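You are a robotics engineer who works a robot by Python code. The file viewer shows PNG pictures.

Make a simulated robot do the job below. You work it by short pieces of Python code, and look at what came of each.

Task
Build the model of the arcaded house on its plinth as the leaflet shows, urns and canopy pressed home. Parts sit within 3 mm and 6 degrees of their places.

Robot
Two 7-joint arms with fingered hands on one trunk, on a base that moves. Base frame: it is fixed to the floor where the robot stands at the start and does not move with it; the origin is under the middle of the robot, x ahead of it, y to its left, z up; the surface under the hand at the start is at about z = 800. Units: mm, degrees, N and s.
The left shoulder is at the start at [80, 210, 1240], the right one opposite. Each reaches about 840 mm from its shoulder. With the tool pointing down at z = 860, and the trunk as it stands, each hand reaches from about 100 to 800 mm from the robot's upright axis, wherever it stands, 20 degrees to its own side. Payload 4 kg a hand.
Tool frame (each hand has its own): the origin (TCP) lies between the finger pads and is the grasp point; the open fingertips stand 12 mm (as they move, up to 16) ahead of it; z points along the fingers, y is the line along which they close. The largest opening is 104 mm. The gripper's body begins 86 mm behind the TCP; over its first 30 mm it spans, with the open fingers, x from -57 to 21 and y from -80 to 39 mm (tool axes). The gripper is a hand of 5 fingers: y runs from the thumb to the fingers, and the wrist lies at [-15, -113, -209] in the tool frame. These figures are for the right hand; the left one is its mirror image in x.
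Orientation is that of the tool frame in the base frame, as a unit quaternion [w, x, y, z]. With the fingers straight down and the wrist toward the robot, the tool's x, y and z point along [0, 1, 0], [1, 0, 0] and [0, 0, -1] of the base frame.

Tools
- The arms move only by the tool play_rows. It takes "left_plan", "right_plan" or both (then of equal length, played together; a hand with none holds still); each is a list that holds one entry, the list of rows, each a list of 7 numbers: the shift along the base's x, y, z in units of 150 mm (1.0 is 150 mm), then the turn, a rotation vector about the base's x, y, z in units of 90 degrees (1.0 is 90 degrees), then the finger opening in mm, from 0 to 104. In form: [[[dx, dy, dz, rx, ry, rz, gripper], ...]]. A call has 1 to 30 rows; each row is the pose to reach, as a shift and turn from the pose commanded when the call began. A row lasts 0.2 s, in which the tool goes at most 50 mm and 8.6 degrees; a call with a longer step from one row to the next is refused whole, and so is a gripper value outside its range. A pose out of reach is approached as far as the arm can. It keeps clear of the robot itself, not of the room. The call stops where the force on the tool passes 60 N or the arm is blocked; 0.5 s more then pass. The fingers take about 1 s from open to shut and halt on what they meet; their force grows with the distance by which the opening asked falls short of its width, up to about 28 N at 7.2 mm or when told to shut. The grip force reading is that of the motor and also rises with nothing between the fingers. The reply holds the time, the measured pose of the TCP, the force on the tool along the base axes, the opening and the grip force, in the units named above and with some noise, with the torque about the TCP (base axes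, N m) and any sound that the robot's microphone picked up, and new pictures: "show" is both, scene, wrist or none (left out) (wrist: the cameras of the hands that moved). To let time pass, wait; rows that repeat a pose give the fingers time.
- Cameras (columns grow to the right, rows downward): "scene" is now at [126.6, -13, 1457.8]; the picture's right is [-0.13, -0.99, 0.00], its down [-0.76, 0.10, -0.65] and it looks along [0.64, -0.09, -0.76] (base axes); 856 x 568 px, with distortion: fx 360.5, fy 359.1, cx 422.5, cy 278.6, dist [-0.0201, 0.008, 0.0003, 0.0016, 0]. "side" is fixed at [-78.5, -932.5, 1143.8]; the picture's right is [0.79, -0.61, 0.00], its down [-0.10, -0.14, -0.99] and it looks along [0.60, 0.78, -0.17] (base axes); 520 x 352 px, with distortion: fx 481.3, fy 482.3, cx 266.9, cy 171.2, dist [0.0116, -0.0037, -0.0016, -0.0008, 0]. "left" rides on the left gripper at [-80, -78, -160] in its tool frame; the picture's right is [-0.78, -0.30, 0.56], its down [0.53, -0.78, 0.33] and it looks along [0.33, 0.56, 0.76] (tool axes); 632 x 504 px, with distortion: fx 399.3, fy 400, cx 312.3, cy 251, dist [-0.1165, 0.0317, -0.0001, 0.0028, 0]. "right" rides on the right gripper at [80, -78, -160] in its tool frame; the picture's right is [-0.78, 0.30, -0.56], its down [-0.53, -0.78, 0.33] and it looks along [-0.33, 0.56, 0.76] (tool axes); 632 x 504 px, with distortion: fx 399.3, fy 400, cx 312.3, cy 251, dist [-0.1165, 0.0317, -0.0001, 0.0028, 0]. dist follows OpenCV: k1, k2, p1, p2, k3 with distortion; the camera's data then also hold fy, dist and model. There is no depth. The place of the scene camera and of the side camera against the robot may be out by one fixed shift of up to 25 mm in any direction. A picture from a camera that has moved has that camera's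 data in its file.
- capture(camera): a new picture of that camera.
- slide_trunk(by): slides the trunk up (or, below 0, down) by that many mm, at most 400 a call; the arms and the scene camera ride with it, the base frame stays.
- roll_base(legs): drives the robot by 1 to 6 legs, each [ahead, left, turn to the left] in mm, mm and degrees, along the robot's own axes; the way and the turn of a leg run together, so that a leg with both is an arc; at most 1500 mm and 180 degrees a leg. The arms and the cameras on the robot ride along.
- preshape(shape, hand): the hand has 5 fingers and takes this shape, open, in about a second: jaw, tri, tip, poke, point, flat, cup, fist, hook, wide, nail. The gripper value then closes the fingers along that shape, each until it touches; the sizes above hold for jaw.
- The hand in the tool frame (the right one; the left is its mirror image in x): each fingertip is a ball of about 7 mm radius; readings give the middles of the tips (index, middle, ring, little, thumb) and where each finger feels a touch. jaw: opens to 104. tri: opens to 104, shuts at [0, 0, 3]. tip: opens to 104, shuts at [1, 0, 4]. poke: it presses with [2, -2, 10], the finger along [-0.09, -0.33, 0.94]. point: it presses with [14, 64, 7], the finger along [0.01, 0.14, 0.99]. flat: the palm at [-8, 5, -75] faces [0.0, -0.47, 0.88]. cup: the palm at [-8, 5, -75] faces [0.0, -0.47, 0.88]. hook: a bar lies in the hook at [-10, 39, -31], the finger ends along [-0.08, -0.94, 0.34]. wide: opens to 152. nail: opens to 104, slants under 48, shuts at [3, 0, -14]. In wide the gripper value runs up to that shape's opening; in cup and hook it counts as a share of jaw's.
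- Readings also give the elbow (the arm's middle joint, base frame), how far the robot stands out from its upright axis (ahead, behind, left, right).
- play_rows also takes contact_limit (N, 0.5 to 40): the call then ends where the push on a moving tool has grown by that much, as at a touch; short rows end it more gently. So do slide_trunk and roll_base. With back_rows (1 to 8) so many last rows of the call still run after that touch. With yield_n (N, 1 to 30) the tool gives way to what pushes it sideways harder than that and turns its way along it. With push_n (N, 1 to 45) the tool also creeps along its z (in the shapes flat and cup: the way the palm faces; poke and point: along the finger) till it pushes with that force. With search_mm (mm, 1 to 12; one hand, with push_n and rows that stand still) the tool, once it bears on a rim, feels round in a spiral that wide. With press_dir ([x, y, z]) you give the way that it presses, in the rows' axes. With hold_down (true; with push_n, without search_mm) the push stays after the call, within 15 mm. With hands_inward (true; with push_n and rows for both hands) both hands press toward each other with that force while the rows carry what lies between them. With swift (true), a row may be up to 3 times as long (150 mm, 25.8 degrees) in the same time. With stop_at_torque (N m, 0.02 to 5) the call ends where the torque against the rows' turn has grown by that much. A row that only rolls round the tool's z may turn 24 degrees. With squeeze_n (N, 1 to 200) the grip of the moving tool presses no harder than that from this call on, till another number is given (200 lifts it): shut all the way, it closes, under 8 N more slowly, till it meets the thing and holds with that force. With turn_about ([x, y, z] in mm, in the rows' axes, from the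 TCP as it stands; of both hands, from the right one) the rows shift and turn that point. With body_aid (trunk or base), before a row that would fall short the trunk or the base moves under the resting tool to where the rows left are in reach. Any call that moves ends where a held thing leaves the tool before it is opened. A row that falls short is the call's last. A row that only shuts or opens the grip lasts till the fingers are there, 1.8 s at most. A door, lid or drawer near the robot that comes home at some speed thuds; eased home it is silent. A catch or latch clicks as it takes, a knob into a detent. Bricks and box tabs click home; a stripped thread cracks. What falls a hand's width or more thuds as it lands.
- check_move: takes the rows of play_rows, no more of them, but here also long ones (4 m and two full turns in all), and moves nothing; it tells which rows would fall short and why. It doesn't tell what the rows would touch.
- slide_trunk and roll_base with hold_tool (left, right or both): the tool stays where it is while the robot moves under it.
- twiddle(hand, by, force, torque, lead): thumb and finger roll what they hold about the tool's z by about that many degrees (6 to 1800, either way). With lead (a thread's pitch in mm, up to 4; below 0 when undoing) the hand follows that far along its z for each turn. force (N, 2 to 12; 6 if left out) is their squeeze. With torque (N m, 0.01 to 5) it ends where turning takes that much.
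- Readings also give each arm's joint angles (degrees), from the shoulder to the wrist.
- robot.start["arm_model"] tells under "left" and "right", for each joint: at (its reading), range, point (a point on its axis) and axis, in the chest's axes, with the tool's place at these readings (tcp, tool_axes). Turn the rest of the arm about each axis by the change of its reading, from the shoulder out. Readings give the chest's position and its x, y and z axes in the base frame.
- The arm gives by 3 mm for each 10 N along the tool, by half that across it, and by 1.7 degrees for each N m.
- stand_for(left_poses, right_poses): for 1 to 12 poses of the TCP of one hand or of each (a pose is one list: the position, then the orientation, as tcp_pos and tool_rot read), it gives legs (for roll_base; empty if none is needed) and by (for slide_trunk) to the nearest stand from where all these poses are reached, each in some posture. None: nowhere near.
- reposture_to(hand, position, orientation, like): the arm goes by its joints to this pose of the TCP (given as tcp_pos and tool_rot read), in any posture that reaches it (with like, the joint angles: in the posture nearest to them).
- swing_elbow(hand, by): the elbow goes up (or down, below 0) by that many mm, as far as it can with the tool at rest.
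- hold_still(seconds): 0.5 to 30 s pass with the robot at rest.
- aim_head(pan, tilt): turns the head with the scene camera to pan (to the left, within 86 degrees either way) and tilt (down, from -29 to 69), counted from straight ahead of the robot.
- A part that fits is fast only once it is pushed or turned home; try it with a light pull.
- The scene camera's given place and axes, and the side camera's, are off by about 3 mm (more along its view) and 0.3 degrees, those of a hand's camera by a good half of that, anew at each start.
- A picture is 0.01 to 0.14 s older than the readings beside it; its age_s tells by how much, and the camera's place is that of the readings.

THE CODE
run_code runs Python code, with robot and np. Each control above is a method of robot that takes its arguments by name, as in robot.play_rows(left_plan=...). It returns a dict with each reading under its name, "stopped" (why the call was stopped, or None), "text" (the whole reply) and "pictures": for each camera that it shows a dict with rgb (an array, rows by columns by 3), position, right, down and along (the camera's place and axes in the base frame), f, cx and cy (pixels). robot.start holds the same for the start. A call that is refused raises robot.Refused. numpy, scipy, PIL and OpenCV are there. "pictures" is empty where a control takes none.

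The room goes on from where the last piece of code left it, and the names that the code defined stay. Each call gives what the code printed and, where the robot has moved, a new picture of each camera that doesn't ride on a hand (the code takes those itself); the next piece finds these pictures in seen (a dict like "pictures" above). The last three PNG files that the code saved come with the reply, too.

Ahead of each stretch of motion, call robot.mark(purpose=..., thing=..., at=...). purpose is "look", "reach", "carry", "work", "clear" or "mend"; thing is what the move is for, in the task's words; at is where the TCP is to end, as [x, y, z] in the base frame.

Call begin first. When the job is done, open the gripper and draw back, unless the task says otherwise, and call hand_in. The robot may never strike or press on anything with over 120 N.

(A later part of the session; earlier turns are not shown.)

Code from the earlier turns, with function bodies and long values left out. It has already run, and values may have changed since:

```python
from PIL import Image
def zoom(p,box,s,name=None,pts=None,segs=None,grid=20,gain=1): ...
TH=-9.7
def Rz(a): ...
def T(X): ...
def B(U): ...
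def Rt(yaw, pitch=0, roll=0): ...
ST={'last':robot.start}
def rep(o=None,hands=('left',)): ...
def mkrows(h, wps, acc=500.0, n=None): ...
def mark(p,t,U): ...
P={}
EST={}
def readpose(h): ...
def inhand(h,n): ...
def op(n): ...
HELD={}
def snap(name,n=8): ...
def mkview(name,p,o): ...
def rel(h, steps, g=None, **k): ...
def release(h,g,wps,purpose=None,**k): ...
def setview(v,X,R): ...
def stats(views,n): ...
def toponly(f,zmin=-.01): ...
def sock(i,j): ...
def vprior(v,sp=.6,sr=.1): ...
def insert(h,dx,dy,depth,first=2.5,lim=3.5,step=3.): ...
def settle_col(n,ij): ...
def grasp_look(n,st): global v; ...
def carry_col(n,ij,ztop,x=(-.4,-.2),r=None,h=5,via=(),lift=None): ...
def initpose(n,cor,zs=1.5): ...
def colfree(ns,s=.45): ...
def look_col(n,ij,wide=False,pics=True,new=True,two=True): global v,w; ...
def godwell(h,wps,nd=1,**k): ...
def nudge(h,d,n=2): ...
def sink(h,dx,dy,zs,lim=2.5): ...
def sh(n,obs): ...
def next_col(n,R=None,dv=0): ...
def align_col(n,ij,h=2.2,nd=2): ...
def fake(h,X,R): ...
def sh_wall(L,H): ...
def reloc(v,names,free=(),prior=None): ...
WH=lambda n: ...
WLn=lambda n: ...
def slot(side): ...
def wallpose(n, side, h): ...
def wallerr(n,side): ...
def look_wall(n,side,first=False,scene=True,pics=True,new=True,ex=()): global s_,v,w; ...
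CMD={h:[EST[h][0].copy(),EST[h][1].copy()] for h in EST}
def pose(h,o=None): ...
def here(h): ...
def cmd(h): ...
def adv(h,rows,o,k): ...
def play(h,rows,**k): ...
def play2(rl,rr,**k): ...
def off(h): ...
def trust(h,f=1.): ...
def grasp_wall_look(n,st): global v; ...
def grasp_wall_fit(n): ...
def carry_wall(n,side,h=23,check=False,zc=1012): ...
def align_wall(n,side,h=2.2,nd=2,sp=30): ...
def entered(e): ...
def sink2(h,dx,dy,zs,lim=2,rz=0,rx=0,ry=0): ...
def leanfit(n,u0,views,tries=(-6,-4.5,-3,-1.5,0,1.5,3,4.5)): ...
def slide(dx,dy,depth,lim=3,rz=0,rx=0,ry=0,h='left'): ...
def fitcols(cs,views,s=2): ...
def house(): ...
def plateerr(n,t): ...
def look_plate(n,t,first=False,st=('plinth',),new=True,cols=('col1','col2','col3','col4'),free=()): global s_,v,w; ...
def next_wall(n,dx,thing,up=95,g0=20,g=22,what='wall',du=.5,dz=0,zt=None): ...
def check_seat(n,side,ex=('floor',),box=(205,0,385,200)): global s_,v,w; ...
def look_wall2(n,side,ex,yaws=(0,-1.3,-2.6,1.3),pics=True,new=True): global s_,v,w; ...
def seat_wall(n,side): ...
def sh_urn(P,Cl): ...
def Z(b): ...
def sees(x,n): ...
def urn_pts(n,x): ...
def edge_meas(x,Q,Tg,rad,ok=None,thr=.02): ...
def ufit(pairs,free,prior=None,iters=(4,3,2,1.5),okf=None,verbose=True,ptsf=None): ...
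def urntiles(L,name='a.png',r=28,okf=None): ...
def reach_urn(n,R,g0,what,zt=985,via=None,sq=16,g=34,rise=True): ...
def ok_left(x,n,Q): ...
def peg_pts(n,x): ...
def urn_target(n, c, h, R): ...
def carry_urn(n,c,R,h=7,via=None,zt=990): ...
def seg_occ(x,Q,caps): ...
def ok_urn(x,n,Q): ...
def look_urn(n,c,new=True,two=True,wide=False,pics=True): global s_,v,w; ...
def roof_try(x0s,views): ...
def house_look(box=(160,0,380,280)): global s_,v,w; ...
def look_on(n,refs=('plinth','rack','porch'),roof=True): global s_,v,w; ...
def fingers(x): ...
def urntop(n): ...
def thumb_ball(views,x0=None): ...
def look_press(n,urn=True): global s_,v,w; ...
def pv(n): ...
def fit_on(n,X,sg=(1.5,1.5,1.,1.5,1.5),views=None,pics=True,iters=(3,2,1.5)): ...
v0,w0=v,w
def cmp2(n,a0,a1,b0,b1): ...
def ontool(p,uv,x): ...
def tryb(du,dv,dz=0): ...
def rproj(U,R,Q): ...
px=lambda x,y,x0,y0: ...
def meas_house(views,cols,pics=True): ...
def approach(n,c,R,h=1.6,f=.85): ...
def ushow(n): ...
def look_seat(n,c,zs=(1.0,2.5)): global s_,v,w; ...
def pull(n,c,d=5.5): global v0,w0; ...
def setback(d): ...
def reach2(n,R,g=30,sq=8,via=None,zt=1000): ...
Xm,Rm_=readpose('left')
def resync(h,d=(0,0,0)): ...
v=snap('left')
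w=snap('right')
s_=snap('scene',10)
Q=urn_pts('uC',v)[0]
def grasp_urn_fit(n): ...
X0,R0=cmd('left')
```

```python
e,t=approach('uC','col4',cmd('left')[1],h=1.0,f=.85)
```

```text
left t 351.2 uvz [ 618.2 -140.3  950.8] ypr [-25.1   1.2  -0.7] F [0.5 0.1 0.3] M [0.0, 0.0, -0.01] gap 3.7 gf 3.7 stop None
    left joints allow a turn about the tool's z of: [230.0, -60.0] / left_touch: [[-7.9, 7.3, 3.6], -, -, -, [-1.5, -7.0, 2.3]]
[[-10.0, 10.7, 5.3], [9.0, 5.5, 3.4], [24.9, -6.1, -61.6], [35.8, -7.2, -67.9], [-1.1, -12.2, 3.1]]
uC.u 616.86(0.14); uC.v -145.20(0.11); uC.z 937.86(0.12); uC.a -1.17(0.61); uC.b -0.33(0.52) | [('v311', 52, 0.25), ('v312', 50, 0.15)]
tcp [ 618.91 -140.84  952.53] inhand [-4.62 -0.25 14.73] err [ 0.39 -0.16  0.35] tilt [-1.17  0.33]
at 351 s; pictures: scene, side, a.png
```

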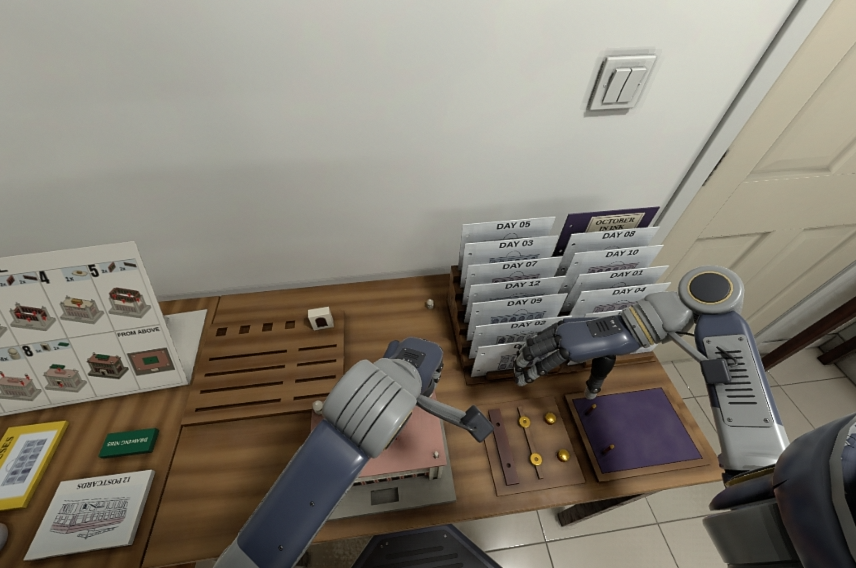

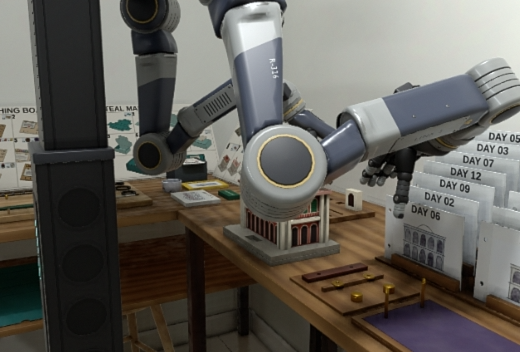

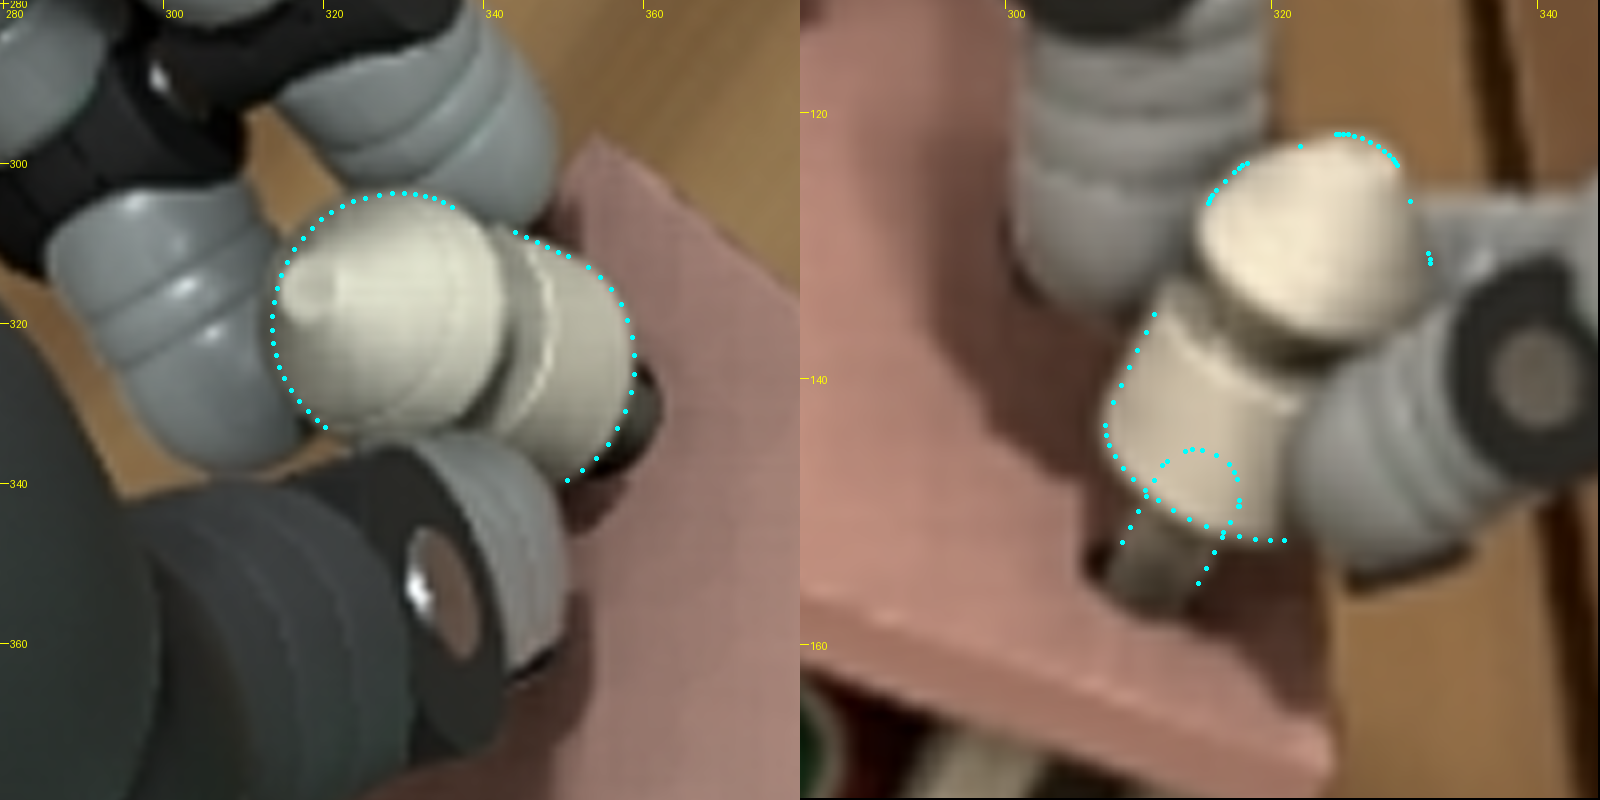

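```python
mark('work','urn',here('left')[0]-[0,0,10])
o=sink2('left',-0.4,0.2,[0.8,2,4,6.2,8,8],lim=2); print(o['left_fingertips'],o['left_joint angles'])
e,t=look_urn('uC','col4',wide=True)
```

```text
left t 352.5 uvz [ 616.5 -140.2  943.7] ypr [-25.1   1.1  -0.6] F [-0.2 -0.1  0.2] M [-0.01, -0.02, -0.02] gap 3.7 gf 3.0 stop None
    left joints allow a turn about the tool's z of: [230.0, -60.0] / left_touch: [[-7.7, 7.8, 4.4], -, -, -, [-2.0, -7.7, 2.5]]
[[-10.0, 10.7, 5.3], [9.0, 5.5, 3.4], [24.9, -6.1, -61.6], [35.8, -7.2, -67.9], [-1.1, -12.2, 3.1]] [-34.8, 3.6, -14.7, 115.4, -13.5, -83.2, 21.9]
uC.u 616.18(0.17); uC.v -144.55(0.11); uC.z 929.92(0.13); uC.a -2.62(0.71); uC.b 0.16(0.53) | [('v314', 52, 0.25), ('v315', 50, 0.12)]
tcp [ 617.8  -140.26  944.38] inhand [-4.41  0.14 14.52] err [-0.29  0.49 -7.6 ] tilt [-2.62 -0.16]
at 353 s; pictures: scene, side, a.png
```

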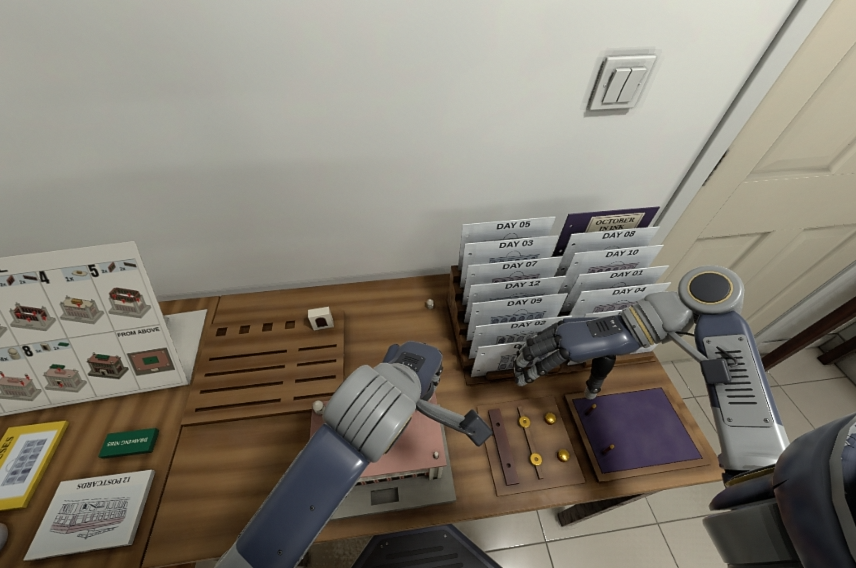

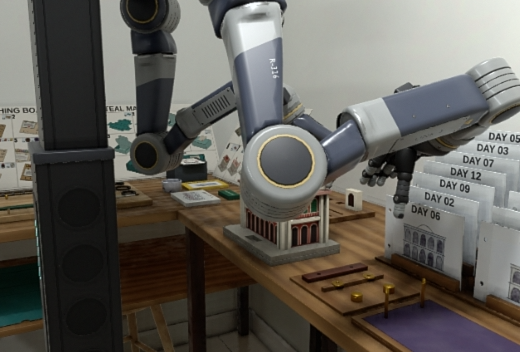

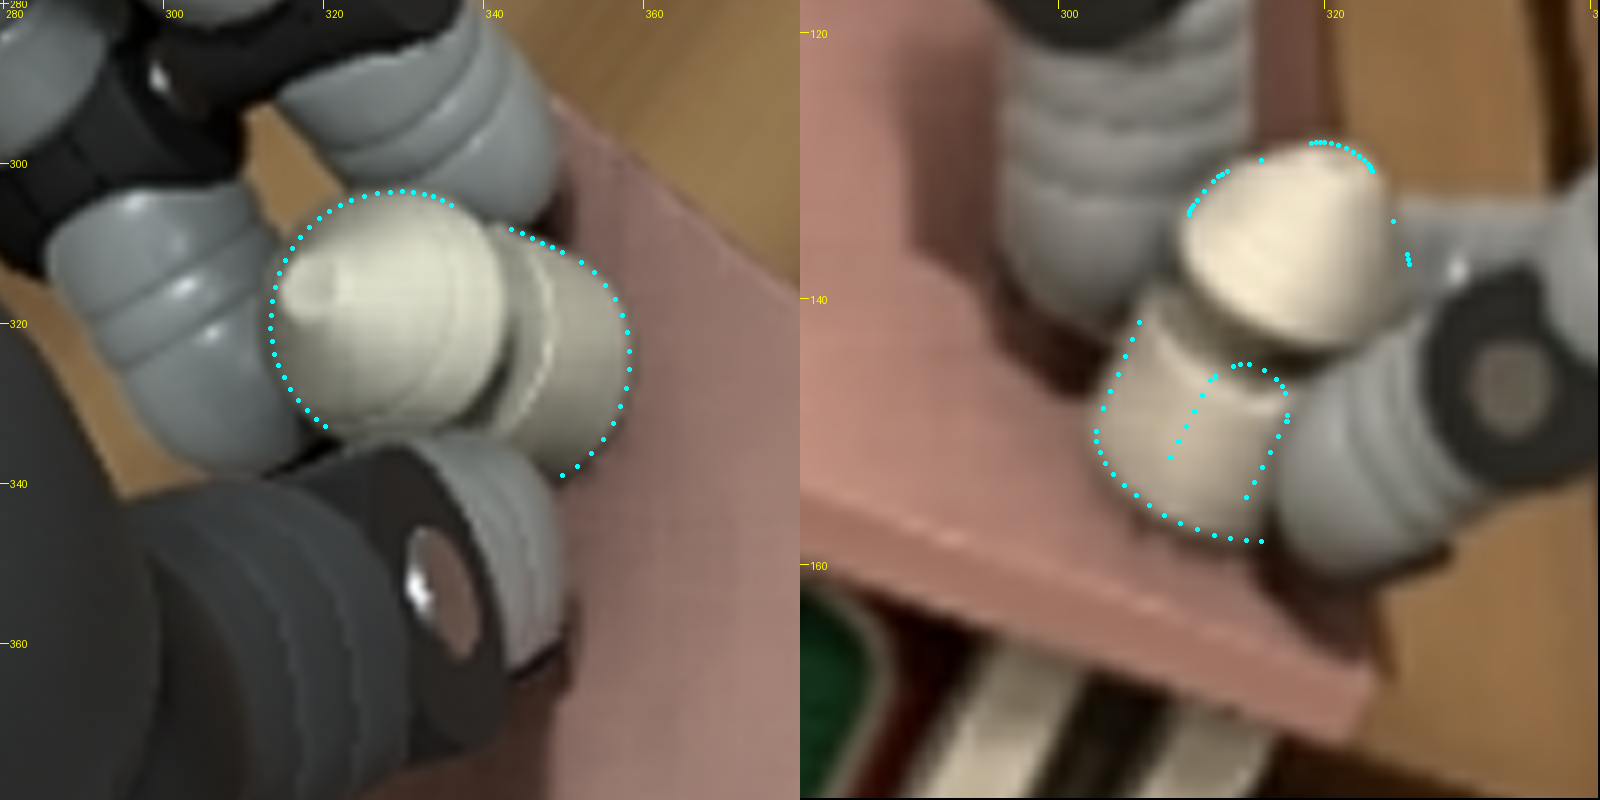

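```python
d=v['Rt']@np.array([-4.6,-1.5,-1.9]); print(d)
rows=[np.r_[B(d*f)/150,0,0,0,g] for f,g in ((0,22),(.6,22),(1,22),(1,0))]
o=play('left',rows,squeeze_n=11); rep(o); print(o['left_fingertips']); HELD.pop('uC',None)
look_seat('uC','col4')
```

```text
[-3.32 -3.51  1.93]
left t 355.2 uvz [ 614.5 -143.8  945.5] ypr [-25.1   1.1  -0.6] F [ 0.2 -0.5  0.3] M [-0.0, -0.03, -0.01] gap 9.5 gf 11.2 stop None
    left joints allow a turn about the tool's z of: [240.0, -60.0] / left_touch: [[-5.2, 7.4, 4.1], [6.1, 7.4, 4.2], -, -, [-1.1, -5.2, 2.0]]
[[-9.0, 10.7, 4.0], [9.1, 12.0, 4.3], [25.5, -6.2, -57.9], [36.6, -7.3, -64.2], [0.5, -11.3, 1.7]]
roof [571.19 -59.72 927.2   -0.11  -0.18  -0.05]
[14.9, 15.1] urn [ 616.28 -144.95  929.7 ] tilt [1.51 0.11] gap 2.28 | tcp [ 614.06 -144.68  946.14] neck in tool [0.9  2.37 3.28]
at 355 s; pictures: scene, side, a.png
```

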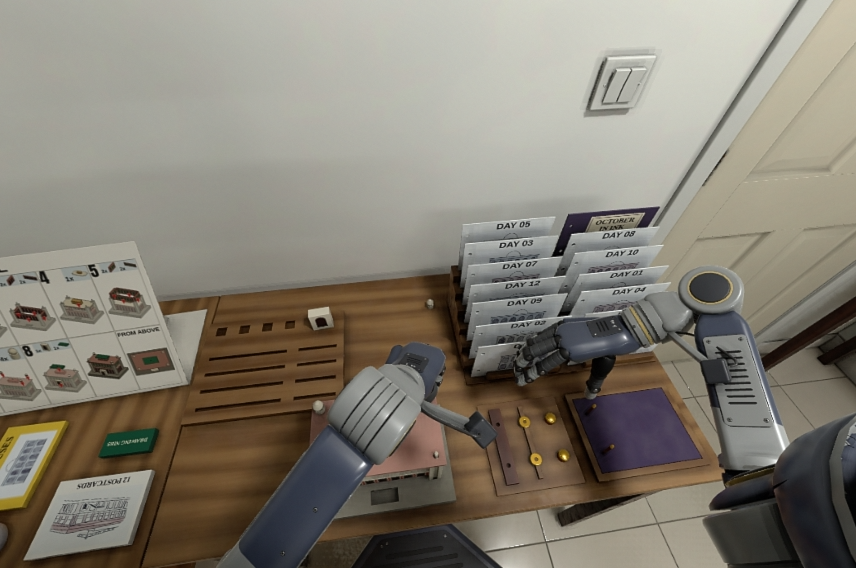

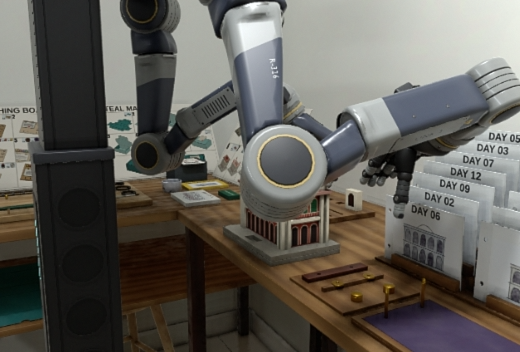

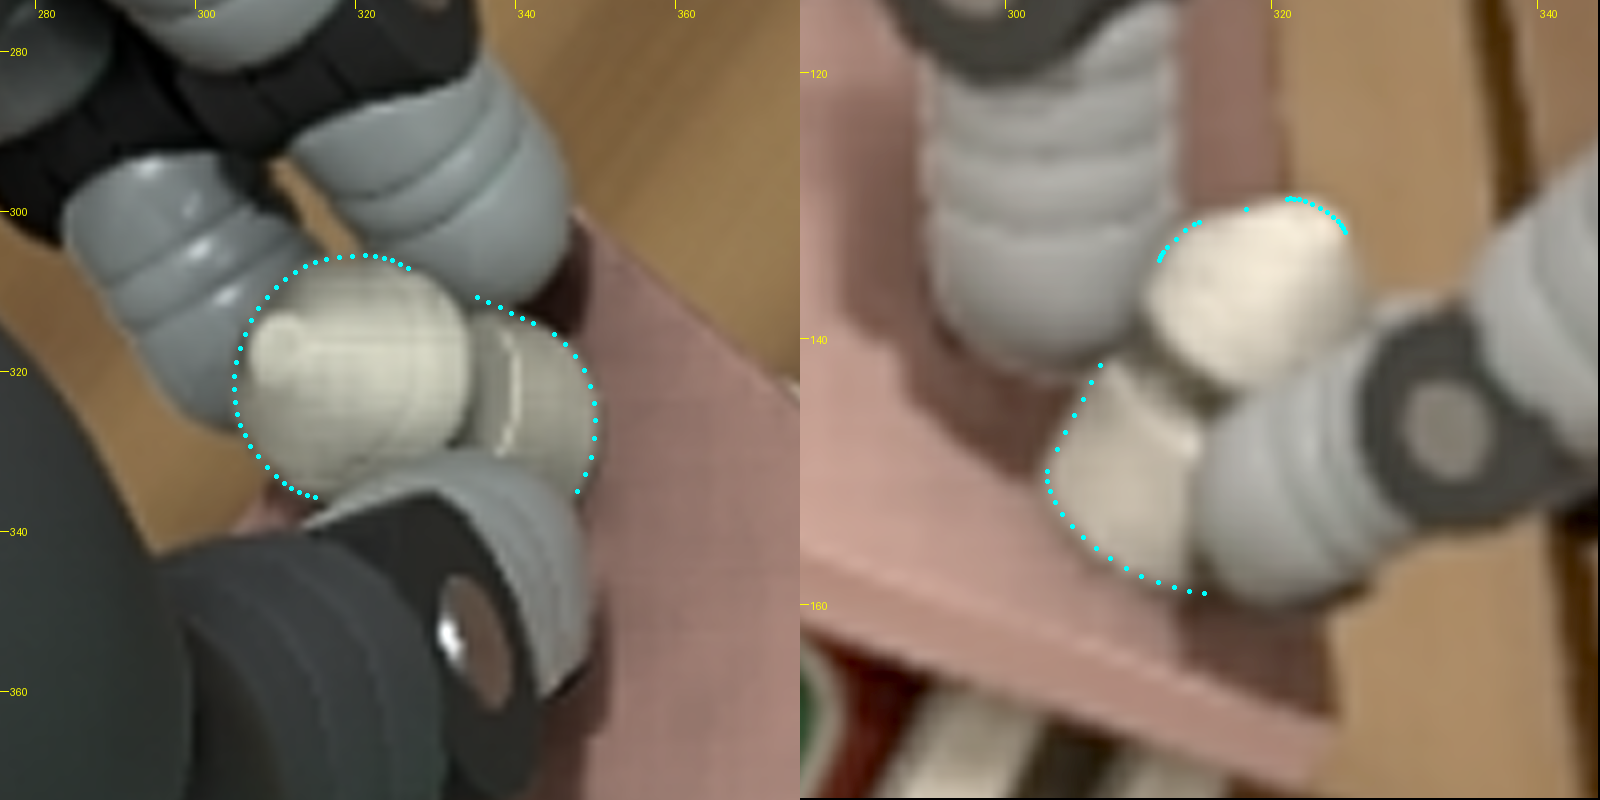

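```python
def press_pull(n,c,d=7.3,F=7):
    o=play('left',[[0,0,0,0,0,0,0]]*4,push_n=F,press_dir=[0,0,-1],squeeze_n=11); rep(o); print(o['left_fingertips']); ok='snap' in o['text']
    look_seat(n,c)
    if ok: pull(n,c,d); cmp2(n,v0,v,w0,w)
press_pull('uC','col4')
```

```text
left t 356.1 uvz [ 616.5 -144.4  944.4] ypr [-25.    1.6  -0.7] F [ 0.1 -0.3  7.1] M [0.01, -0.03, -0.01] gap 9.9 gf 11.2 stop None
    left joints allow a turn about the tool's z of: [240.0, -60.0] / heard: snap / left_mean force: [-0.18, 0.01, 4.16] / left_touch: [[-5.1, 7.2, 2.7], [5.9, 8.5, 4.8], -, -, [-0.4, -4.5, 2.6]]
[[-9.7, 9.4, 2.9], [8.5, 10.5, 3.4], [24.7, -6.4, -64.7], [36.8, -5.8, -68.4], [-0.5, -10.1, 2.1]]
roof [571.41 -59.89 927.31  -0.06  -0.1   -0.08]
[21.8, 22.5] urn [ 617.6  -144.    928.44] tilt [ 0.64 -2.25] gap 0.92 | tcp [ 615.99 -144.37  943.9 ] neck in tool [0.64 1.6  2.31]
left t 357.0 uvz [ 614.2 -143.3  947.1] ypr [-25.1   1.3  -0.5] F [-0.  -0.3 -1.1] M [0.05, 0.01, 0.03] gap 9.0 gf 7.1 stop None
    left joints allow a turn about the tool's z of: [240.0, -60.0] / left_mean force: [0.09, -0.38, -1.28] / left_touch: [[-5.1, 7.5, 2.9], [6.4, 7.1, 4.0], -, -, [0.1, -4.9, 2.4]]
[[-9.4, 10.3, 4.6], [8.5, 10.5, 3.4], [24.4, -4.1, -66.2], [37.6, -6.2, -70.9], [0.2, -10.5, 2.3]]
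roof [570.76 -58.99 928.36  -0.22  -0.31  -0.78]
[13.6, 14.1] urn [ 616.2  -144.12  930.83] tilt [0.03 1.22] gap 1.07 | tcp [ 613.5  -143.94  947.1 ] neck in tool [1.28 2.34 3.1 ]
at 357 s; pictures: scene, side, a.png
```

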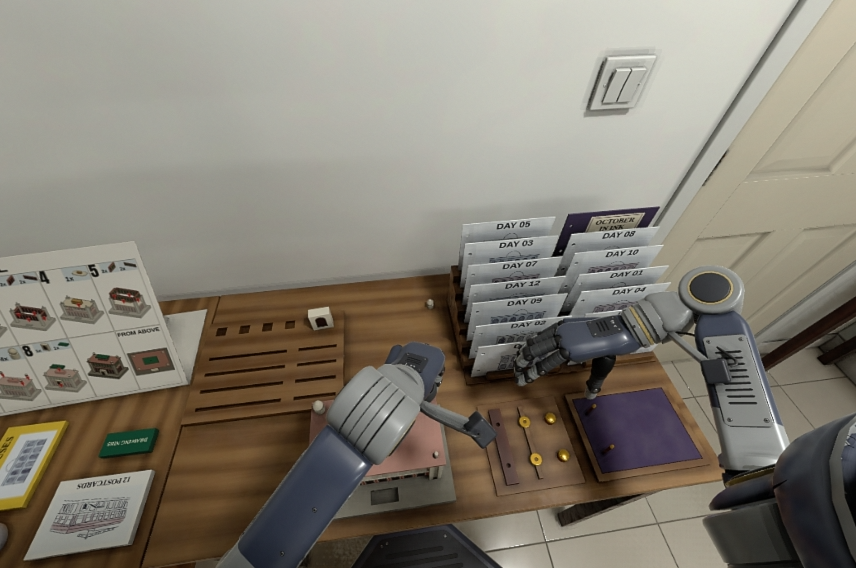

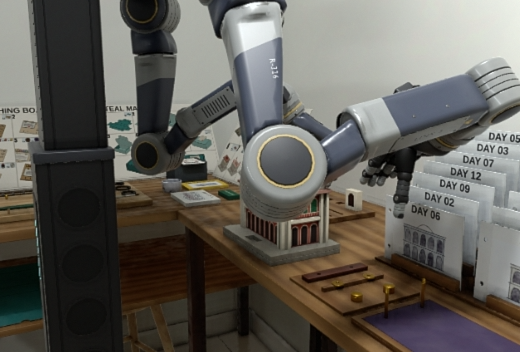

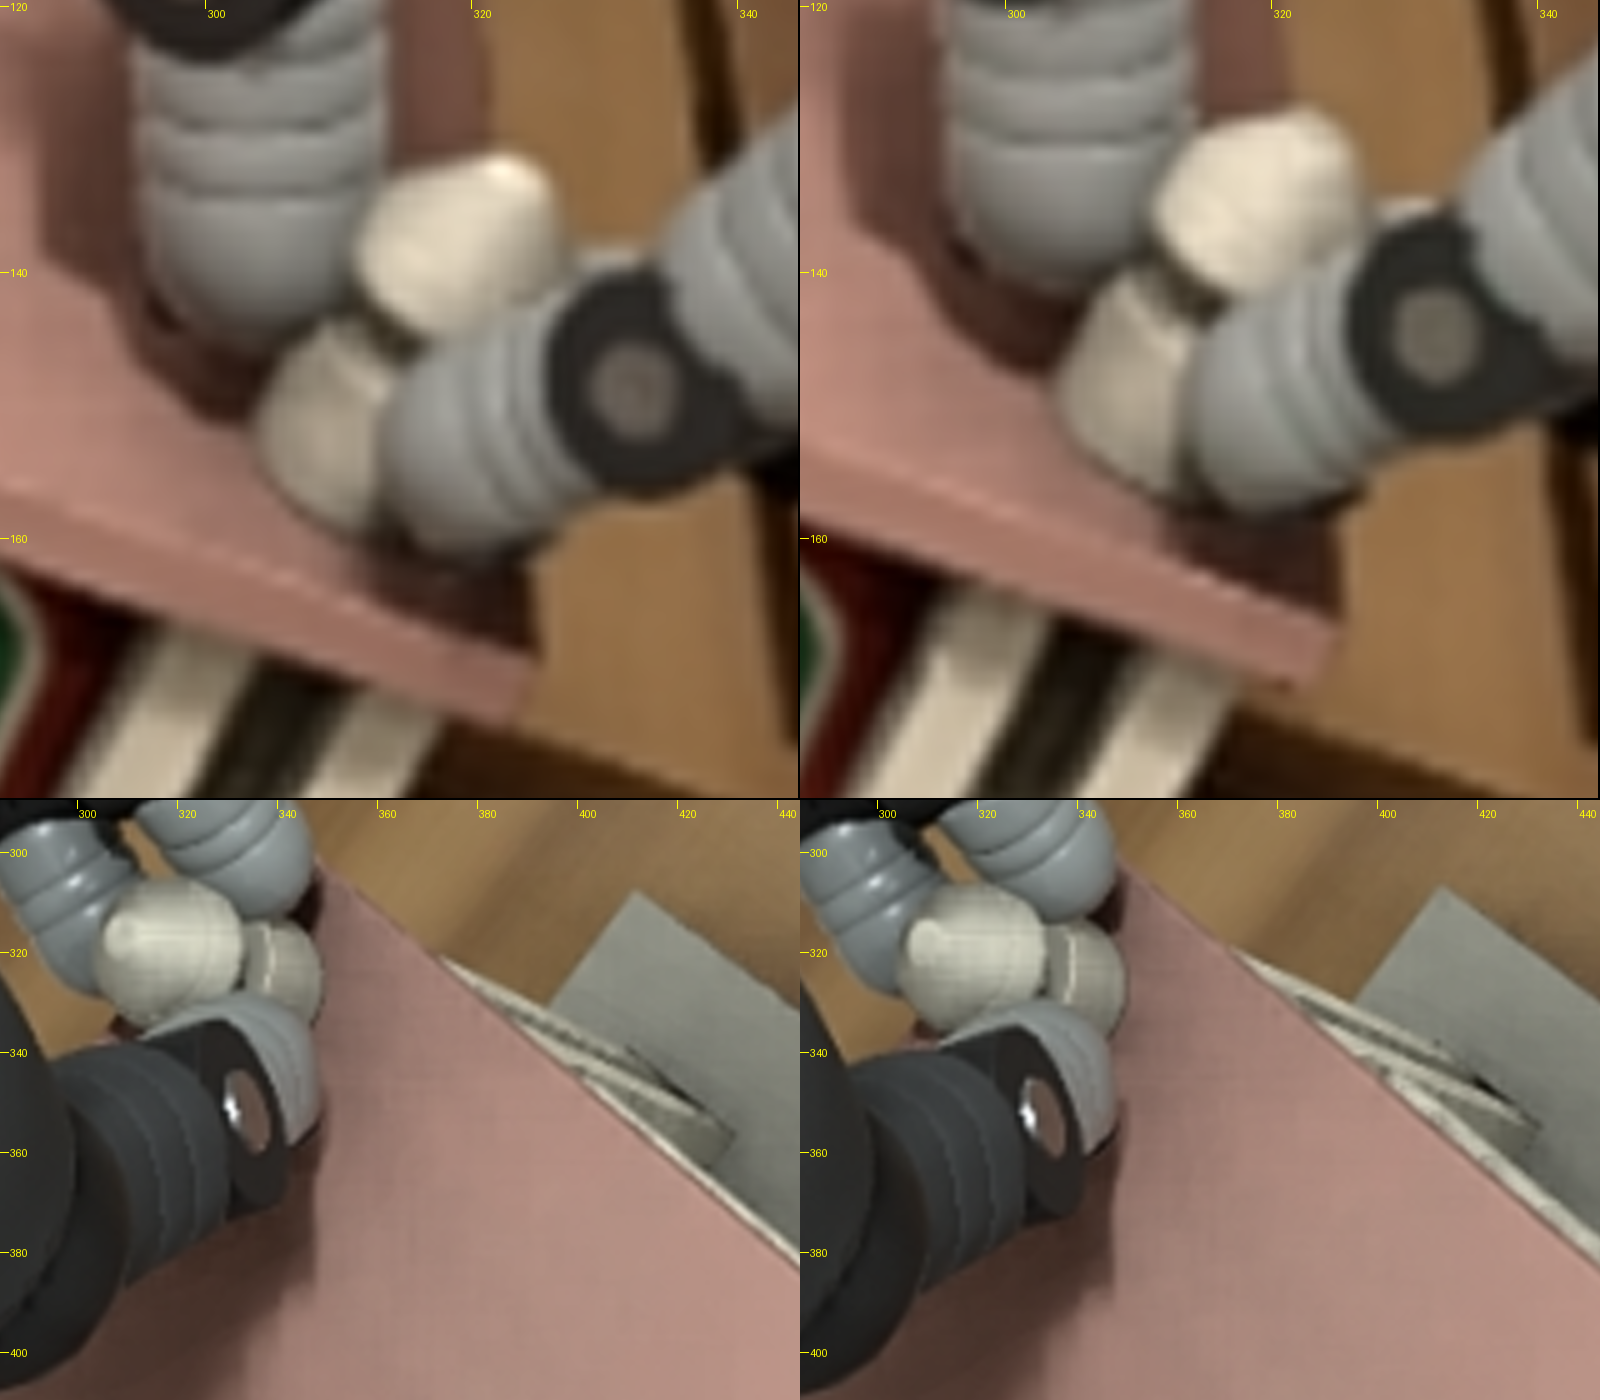

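```python
setback(3.0); resync('left',(0,-.8,0.5))
RD=Rt(-30,0,-6); X0,R0=cmd('left'); c=op('uD'); Rtab=Rz(-TH)@RD; G=c[:3]+[0,0,13]-Rtab@[0.5,1.5,3.7]; mark('reach','urn',G)
wp=[([X0[0],X0[1],X0[2]+22],R0,30,90,3),([X0[0]+5,X0[1],992],R0,30,150,25),([G[0]-25,G[1]+22,965],RD,28,210,55),(G+[0,2,50],RD,28,130,8),(G+[0,0,26],RD,28,60)]
rows=mkrows('left',wp); t=robot.check_move(left_plan=[rows.tolist()])['text'][:200]; print(len(rows),t); assert t.startswith('every')
o=godwell('left',wp,nd=0); print(ST['dev'],o['left_joint angles'])
v=snap('left'); w=snap('right'); s_=snap('scene',10)
meas_house([w,s_],['col3'])
X_=op('uD')[:3]; ufit([(v,'uD')],['uD.u','uD.v'],iters=(5,4,3,2,1.5),okf=ok_left); print('neck in tool',v['Rt'].T@(op('uD')[:3]+[0,0,13]-v['tcp']),op('uD'),v['tcp'])
Q=urn_pts('uD',v)[0]; zoom(v,(280,270,400,390),7,'a.png',pts=Q[ok_left(v,'uD',Q)]); Image.fromarray(v['rgb']).save('c.png')
```

```text
left t 358.9 uvz [ 614.1 -144.3  944.6] ypr [-25.1   1.3  -0.5] F [-0.8  0.4 -0.2] M [0.02, 0.0, 0.01] gap 31.1 gf 0.1 stop None
    left joints allow a turn about the tool's z of: [240.0, -60.0]
16 every row is in reach
left fingertips at the last pose, as now bent (base frame): [[852.0, -357.0, 838.0], [864.0, -343.0, 837.0], [856.0, -307.0, 894.0], [864.0, -298.0, 900.0], [824.0, -321.0, 839.0
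left t 362.5 uvz [ 888.2 -190.1  841.6] ypr [-29.9   0.1  -5.7] F [-0.1  0.5  0.2] M [0.02, 0.01, -0.02] gap 30.4 gf 0.1 stop None
    left joints allow a turn about the tool's z of: [30.0, -60.0]
[2.97 0.61 0.2 ] [-24.1, 46.4, -4.6, 36.2, 12.8, -45.8, -5.8]
roof [571.16 -59.67 927.2   -0.2    0.26  -0.05]
col3.u 525.94(0.17); col3.v -144.94(0.26) | [('v327', 23, 0.5), ('v328', 23, 0.36)]
uD.u 884.88(0.09); uD.v -190.97(0.06) | [('v326', 65, 0.25)]
neck in tool [ 1.12 -1.34 29.87] [ 884.88 -190.97  798.7     0.      0.      0.  ] [ 886.99 -189.93  841.53]
at 363 s; pictures: scene, side, b.png, a.png, c.png
```

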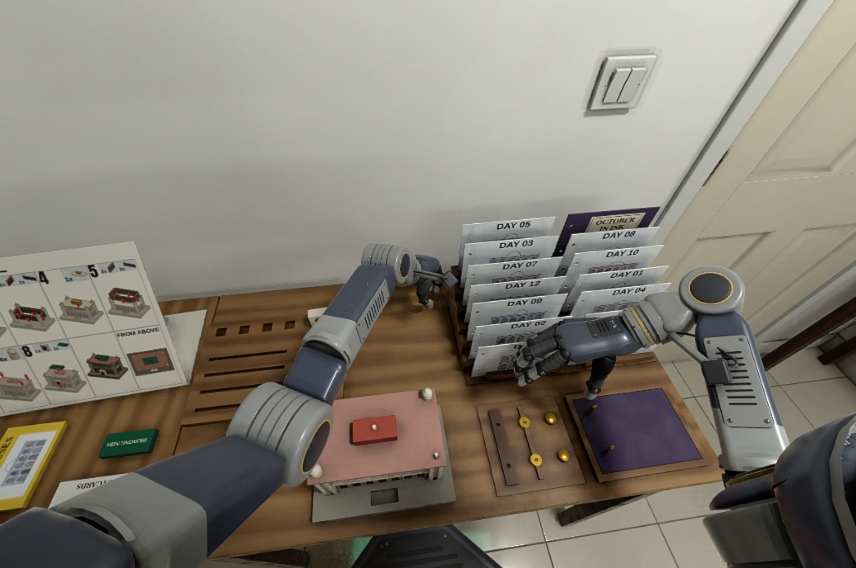

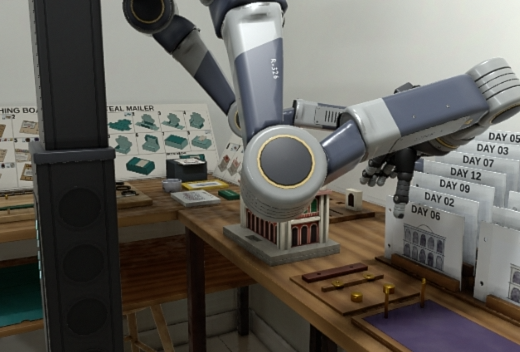

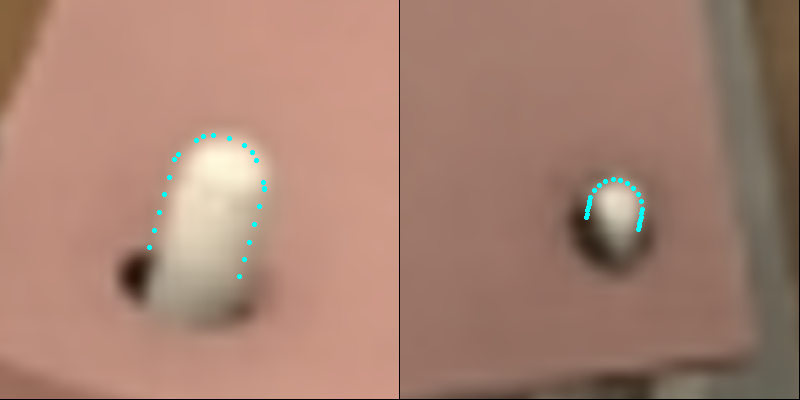

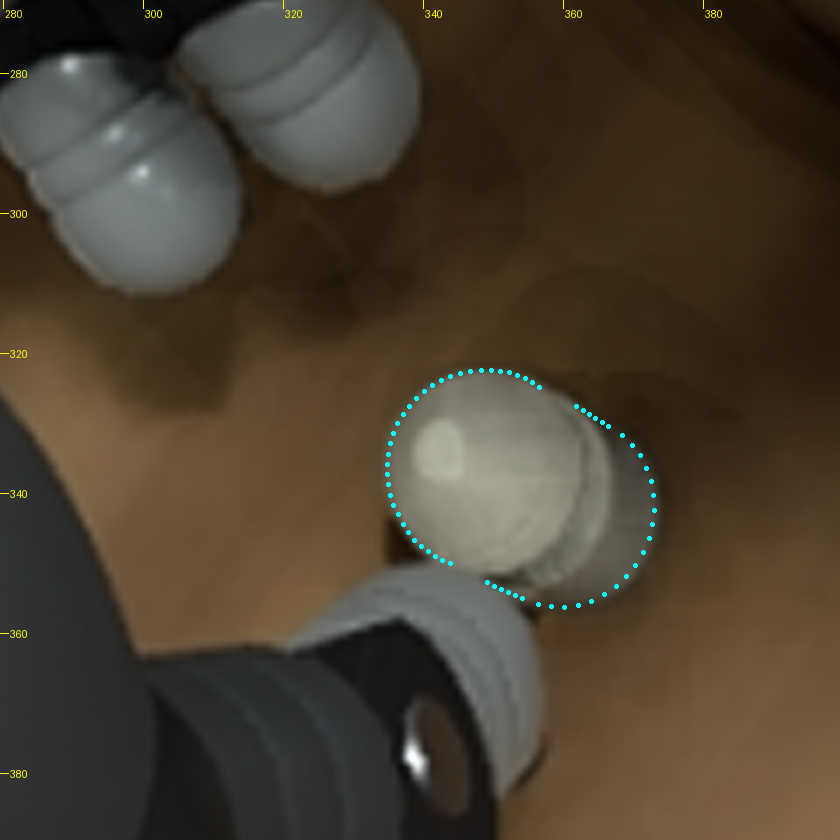

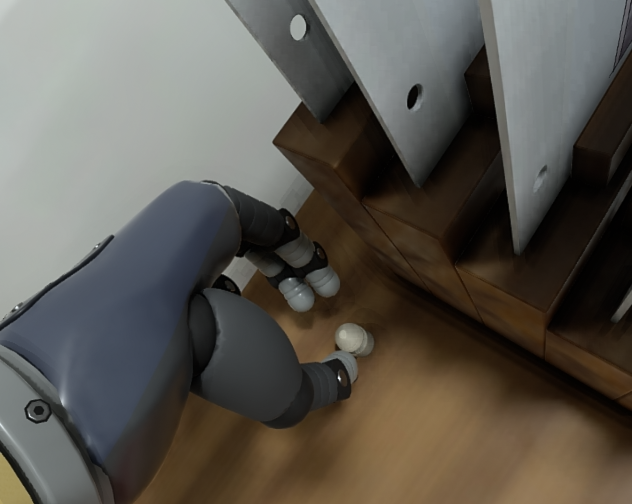

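```python
d=v['Rt']@np.array([0.5,-2.8,26.2]); print(d)
rows=[np.r_[B(d*[min(1,f*1.8),min(1,f*1.8),f])/150,0,0,0,g] for f,g in ((.25,28),(.6,28),(.88,26),(1,24),(1,0))]
o=play('left',rows,squeeze_n=8); rep(o); print(o['left_fingertips'])
v=snap('left'); grasp_urn_fit('uD'); Q=urn_pts('uD',v)[0]; zoom(v,(280,280,380,380),8,'a.png',pts=Q[ok_left(v,'uD',Q)],gain=1.3)
```

```text
[ -3.5   -0.52 -26.12]
left t 364.8 uvz [ 883.5 -190.1  814.2] ypr [-29.9   0.2  -5.8] F [-0.   0.2  0. ] M [0.02, -0.02, -0.02] gap 6.3 gf 7.4 stop None
    left joints allow a turn about the tool's z of: [30.0, -50.0] / left_touch: [[-5.0, 4.8, 4.5], [4.9, 6.9, 5.3], -, -, [0.2, -7.2, 3.4]]
[[-8.9, 8.8, 5.0], [7.9, 10.7, 4.0], [24.8, -7.8, -58.0], [35.8, -8.2, -64.0], [-0.1, -12.5, 2.5]]
[11.8, 5.9, 8.0, 8.2] inhand [-0.64  2.06 16.53] [-0.13 -0.01 -0.99]
at 365 s; pictures: scene, side, a.png
```

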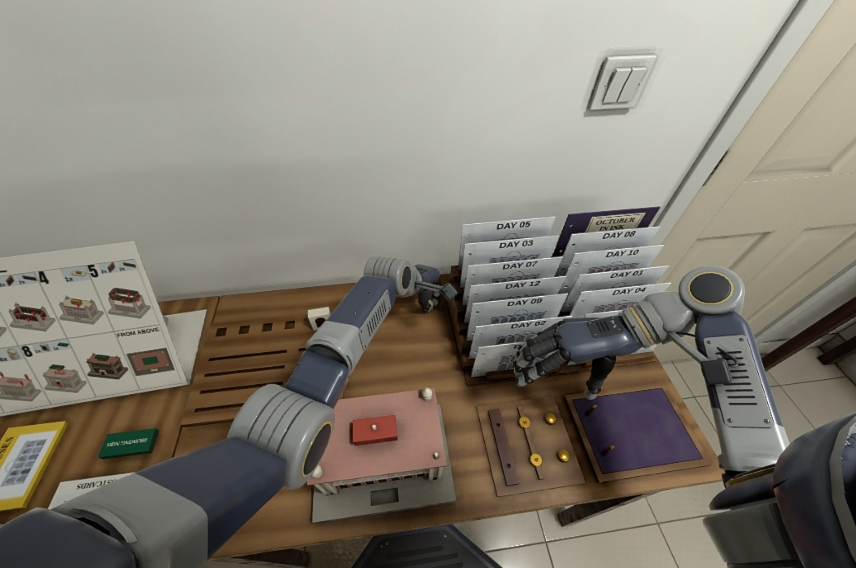

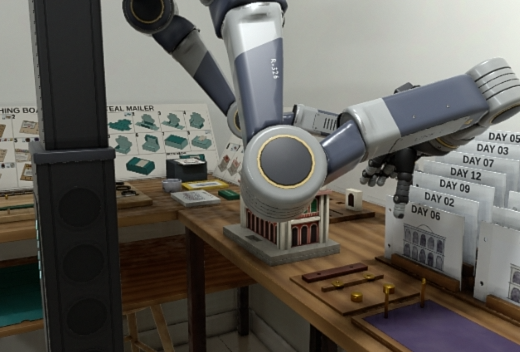

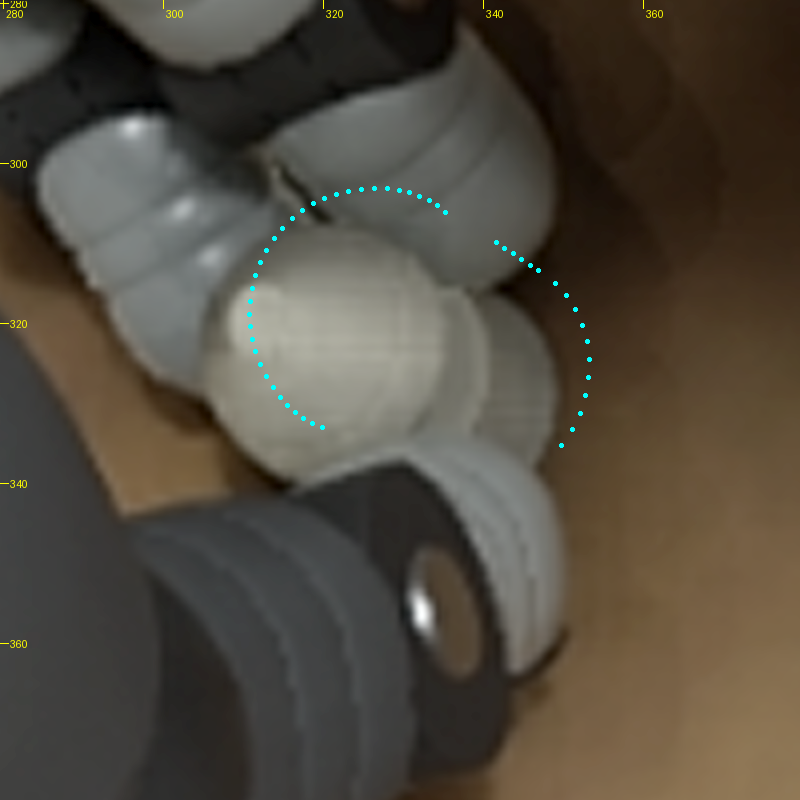

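```python
n='uD'; ks=[n+'.u',n+'.v',n+'.a',n+'.b']; c=v['tcp']+v['Rt']@[2.8,1,16.5]; P.update(zip(ks,[float(c[0]),float(c[1]),0.,0.]))
ufit([(v,n)],ks,prior={n+'.a':(0,2),n+'.b':(0,2)},iters=(3,2,1.5),okf=ok_left); HELD[n]=inhand('left',n); print(HELD[n][0],HELD[n][1][:,2])
Q=urn_pts('uD',v)[0]; zoom(v,(280,280,380,380),8,'b.png',pts=Q[ok_left(v,'uD',Q)],gain=1.3)
trust('left',.8); X0,R0=cmd('left')
carry_urn('uD','col3',Rt(-30,0,-3),h=6,via=[([X0[0]-15,X0[1]+22,985],R0,0,180,60)],zt=990)
e,t=look_urn('uD','col3',wide=True); print(ST['last']['left_fingertips'])
```

```text
uD.u 884.16(0.26); uD.v -190.84(0.15); uD.a 2.48(1.13); uD.b -2.39(0.62) | [('v329', 48, 0.19)]
[ 2.07  1.21 16.25] [-0.05  0.02 -1.  ]
[ 523.97 -145.34  960.16] [-30.     1.03  -2.59]
left t 368.9 uvz [ 524.3 -143.2  960.5] ypr [-30.2   0.8  -2.6] F [0.3 0.5 0.2] M [0.0, 0.03, -0.01] gap 5.6 gf 7.2 stop None
    left joints allow a turn about the tool's z of: [100.0, -40.0] / left_mean force: [0.07, 0.17, -0.08] / left_touch: [[-6.4, 5.2, 4.4], [5.3, 6.3, 5.6], -, -, [-1.1, -6.4, 2.8]]
[0.22 1.54 0.37] [-41.0, -5.8, -22.7, 127.0, -19.6, -87.2, 28.2]
uD.u 524.87(0.18); uD.v -143.85(0.15); uD.z 945.87(0.12); uD.a -1.01(0.73); uD.b -0.68(0.59) | [('v330', 49, 0.2), ('v331', 35, 0.1)]
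tcp [ 523.89 -143.27  961.03] inhand [ 0.76  0.93 15.16] err [-1.07  1.09  8.01] tilt [-1.    0.69]
[[-9.4, 8.6, 4.0], [7.5, 10.3, 3.8], [25.5, -5.6, -66.3], [37.0, -6.1, -70.0], [-0.8, -12.0, 2.8]]
at 369 s; pictures: scene, side, b.png, a.png
```

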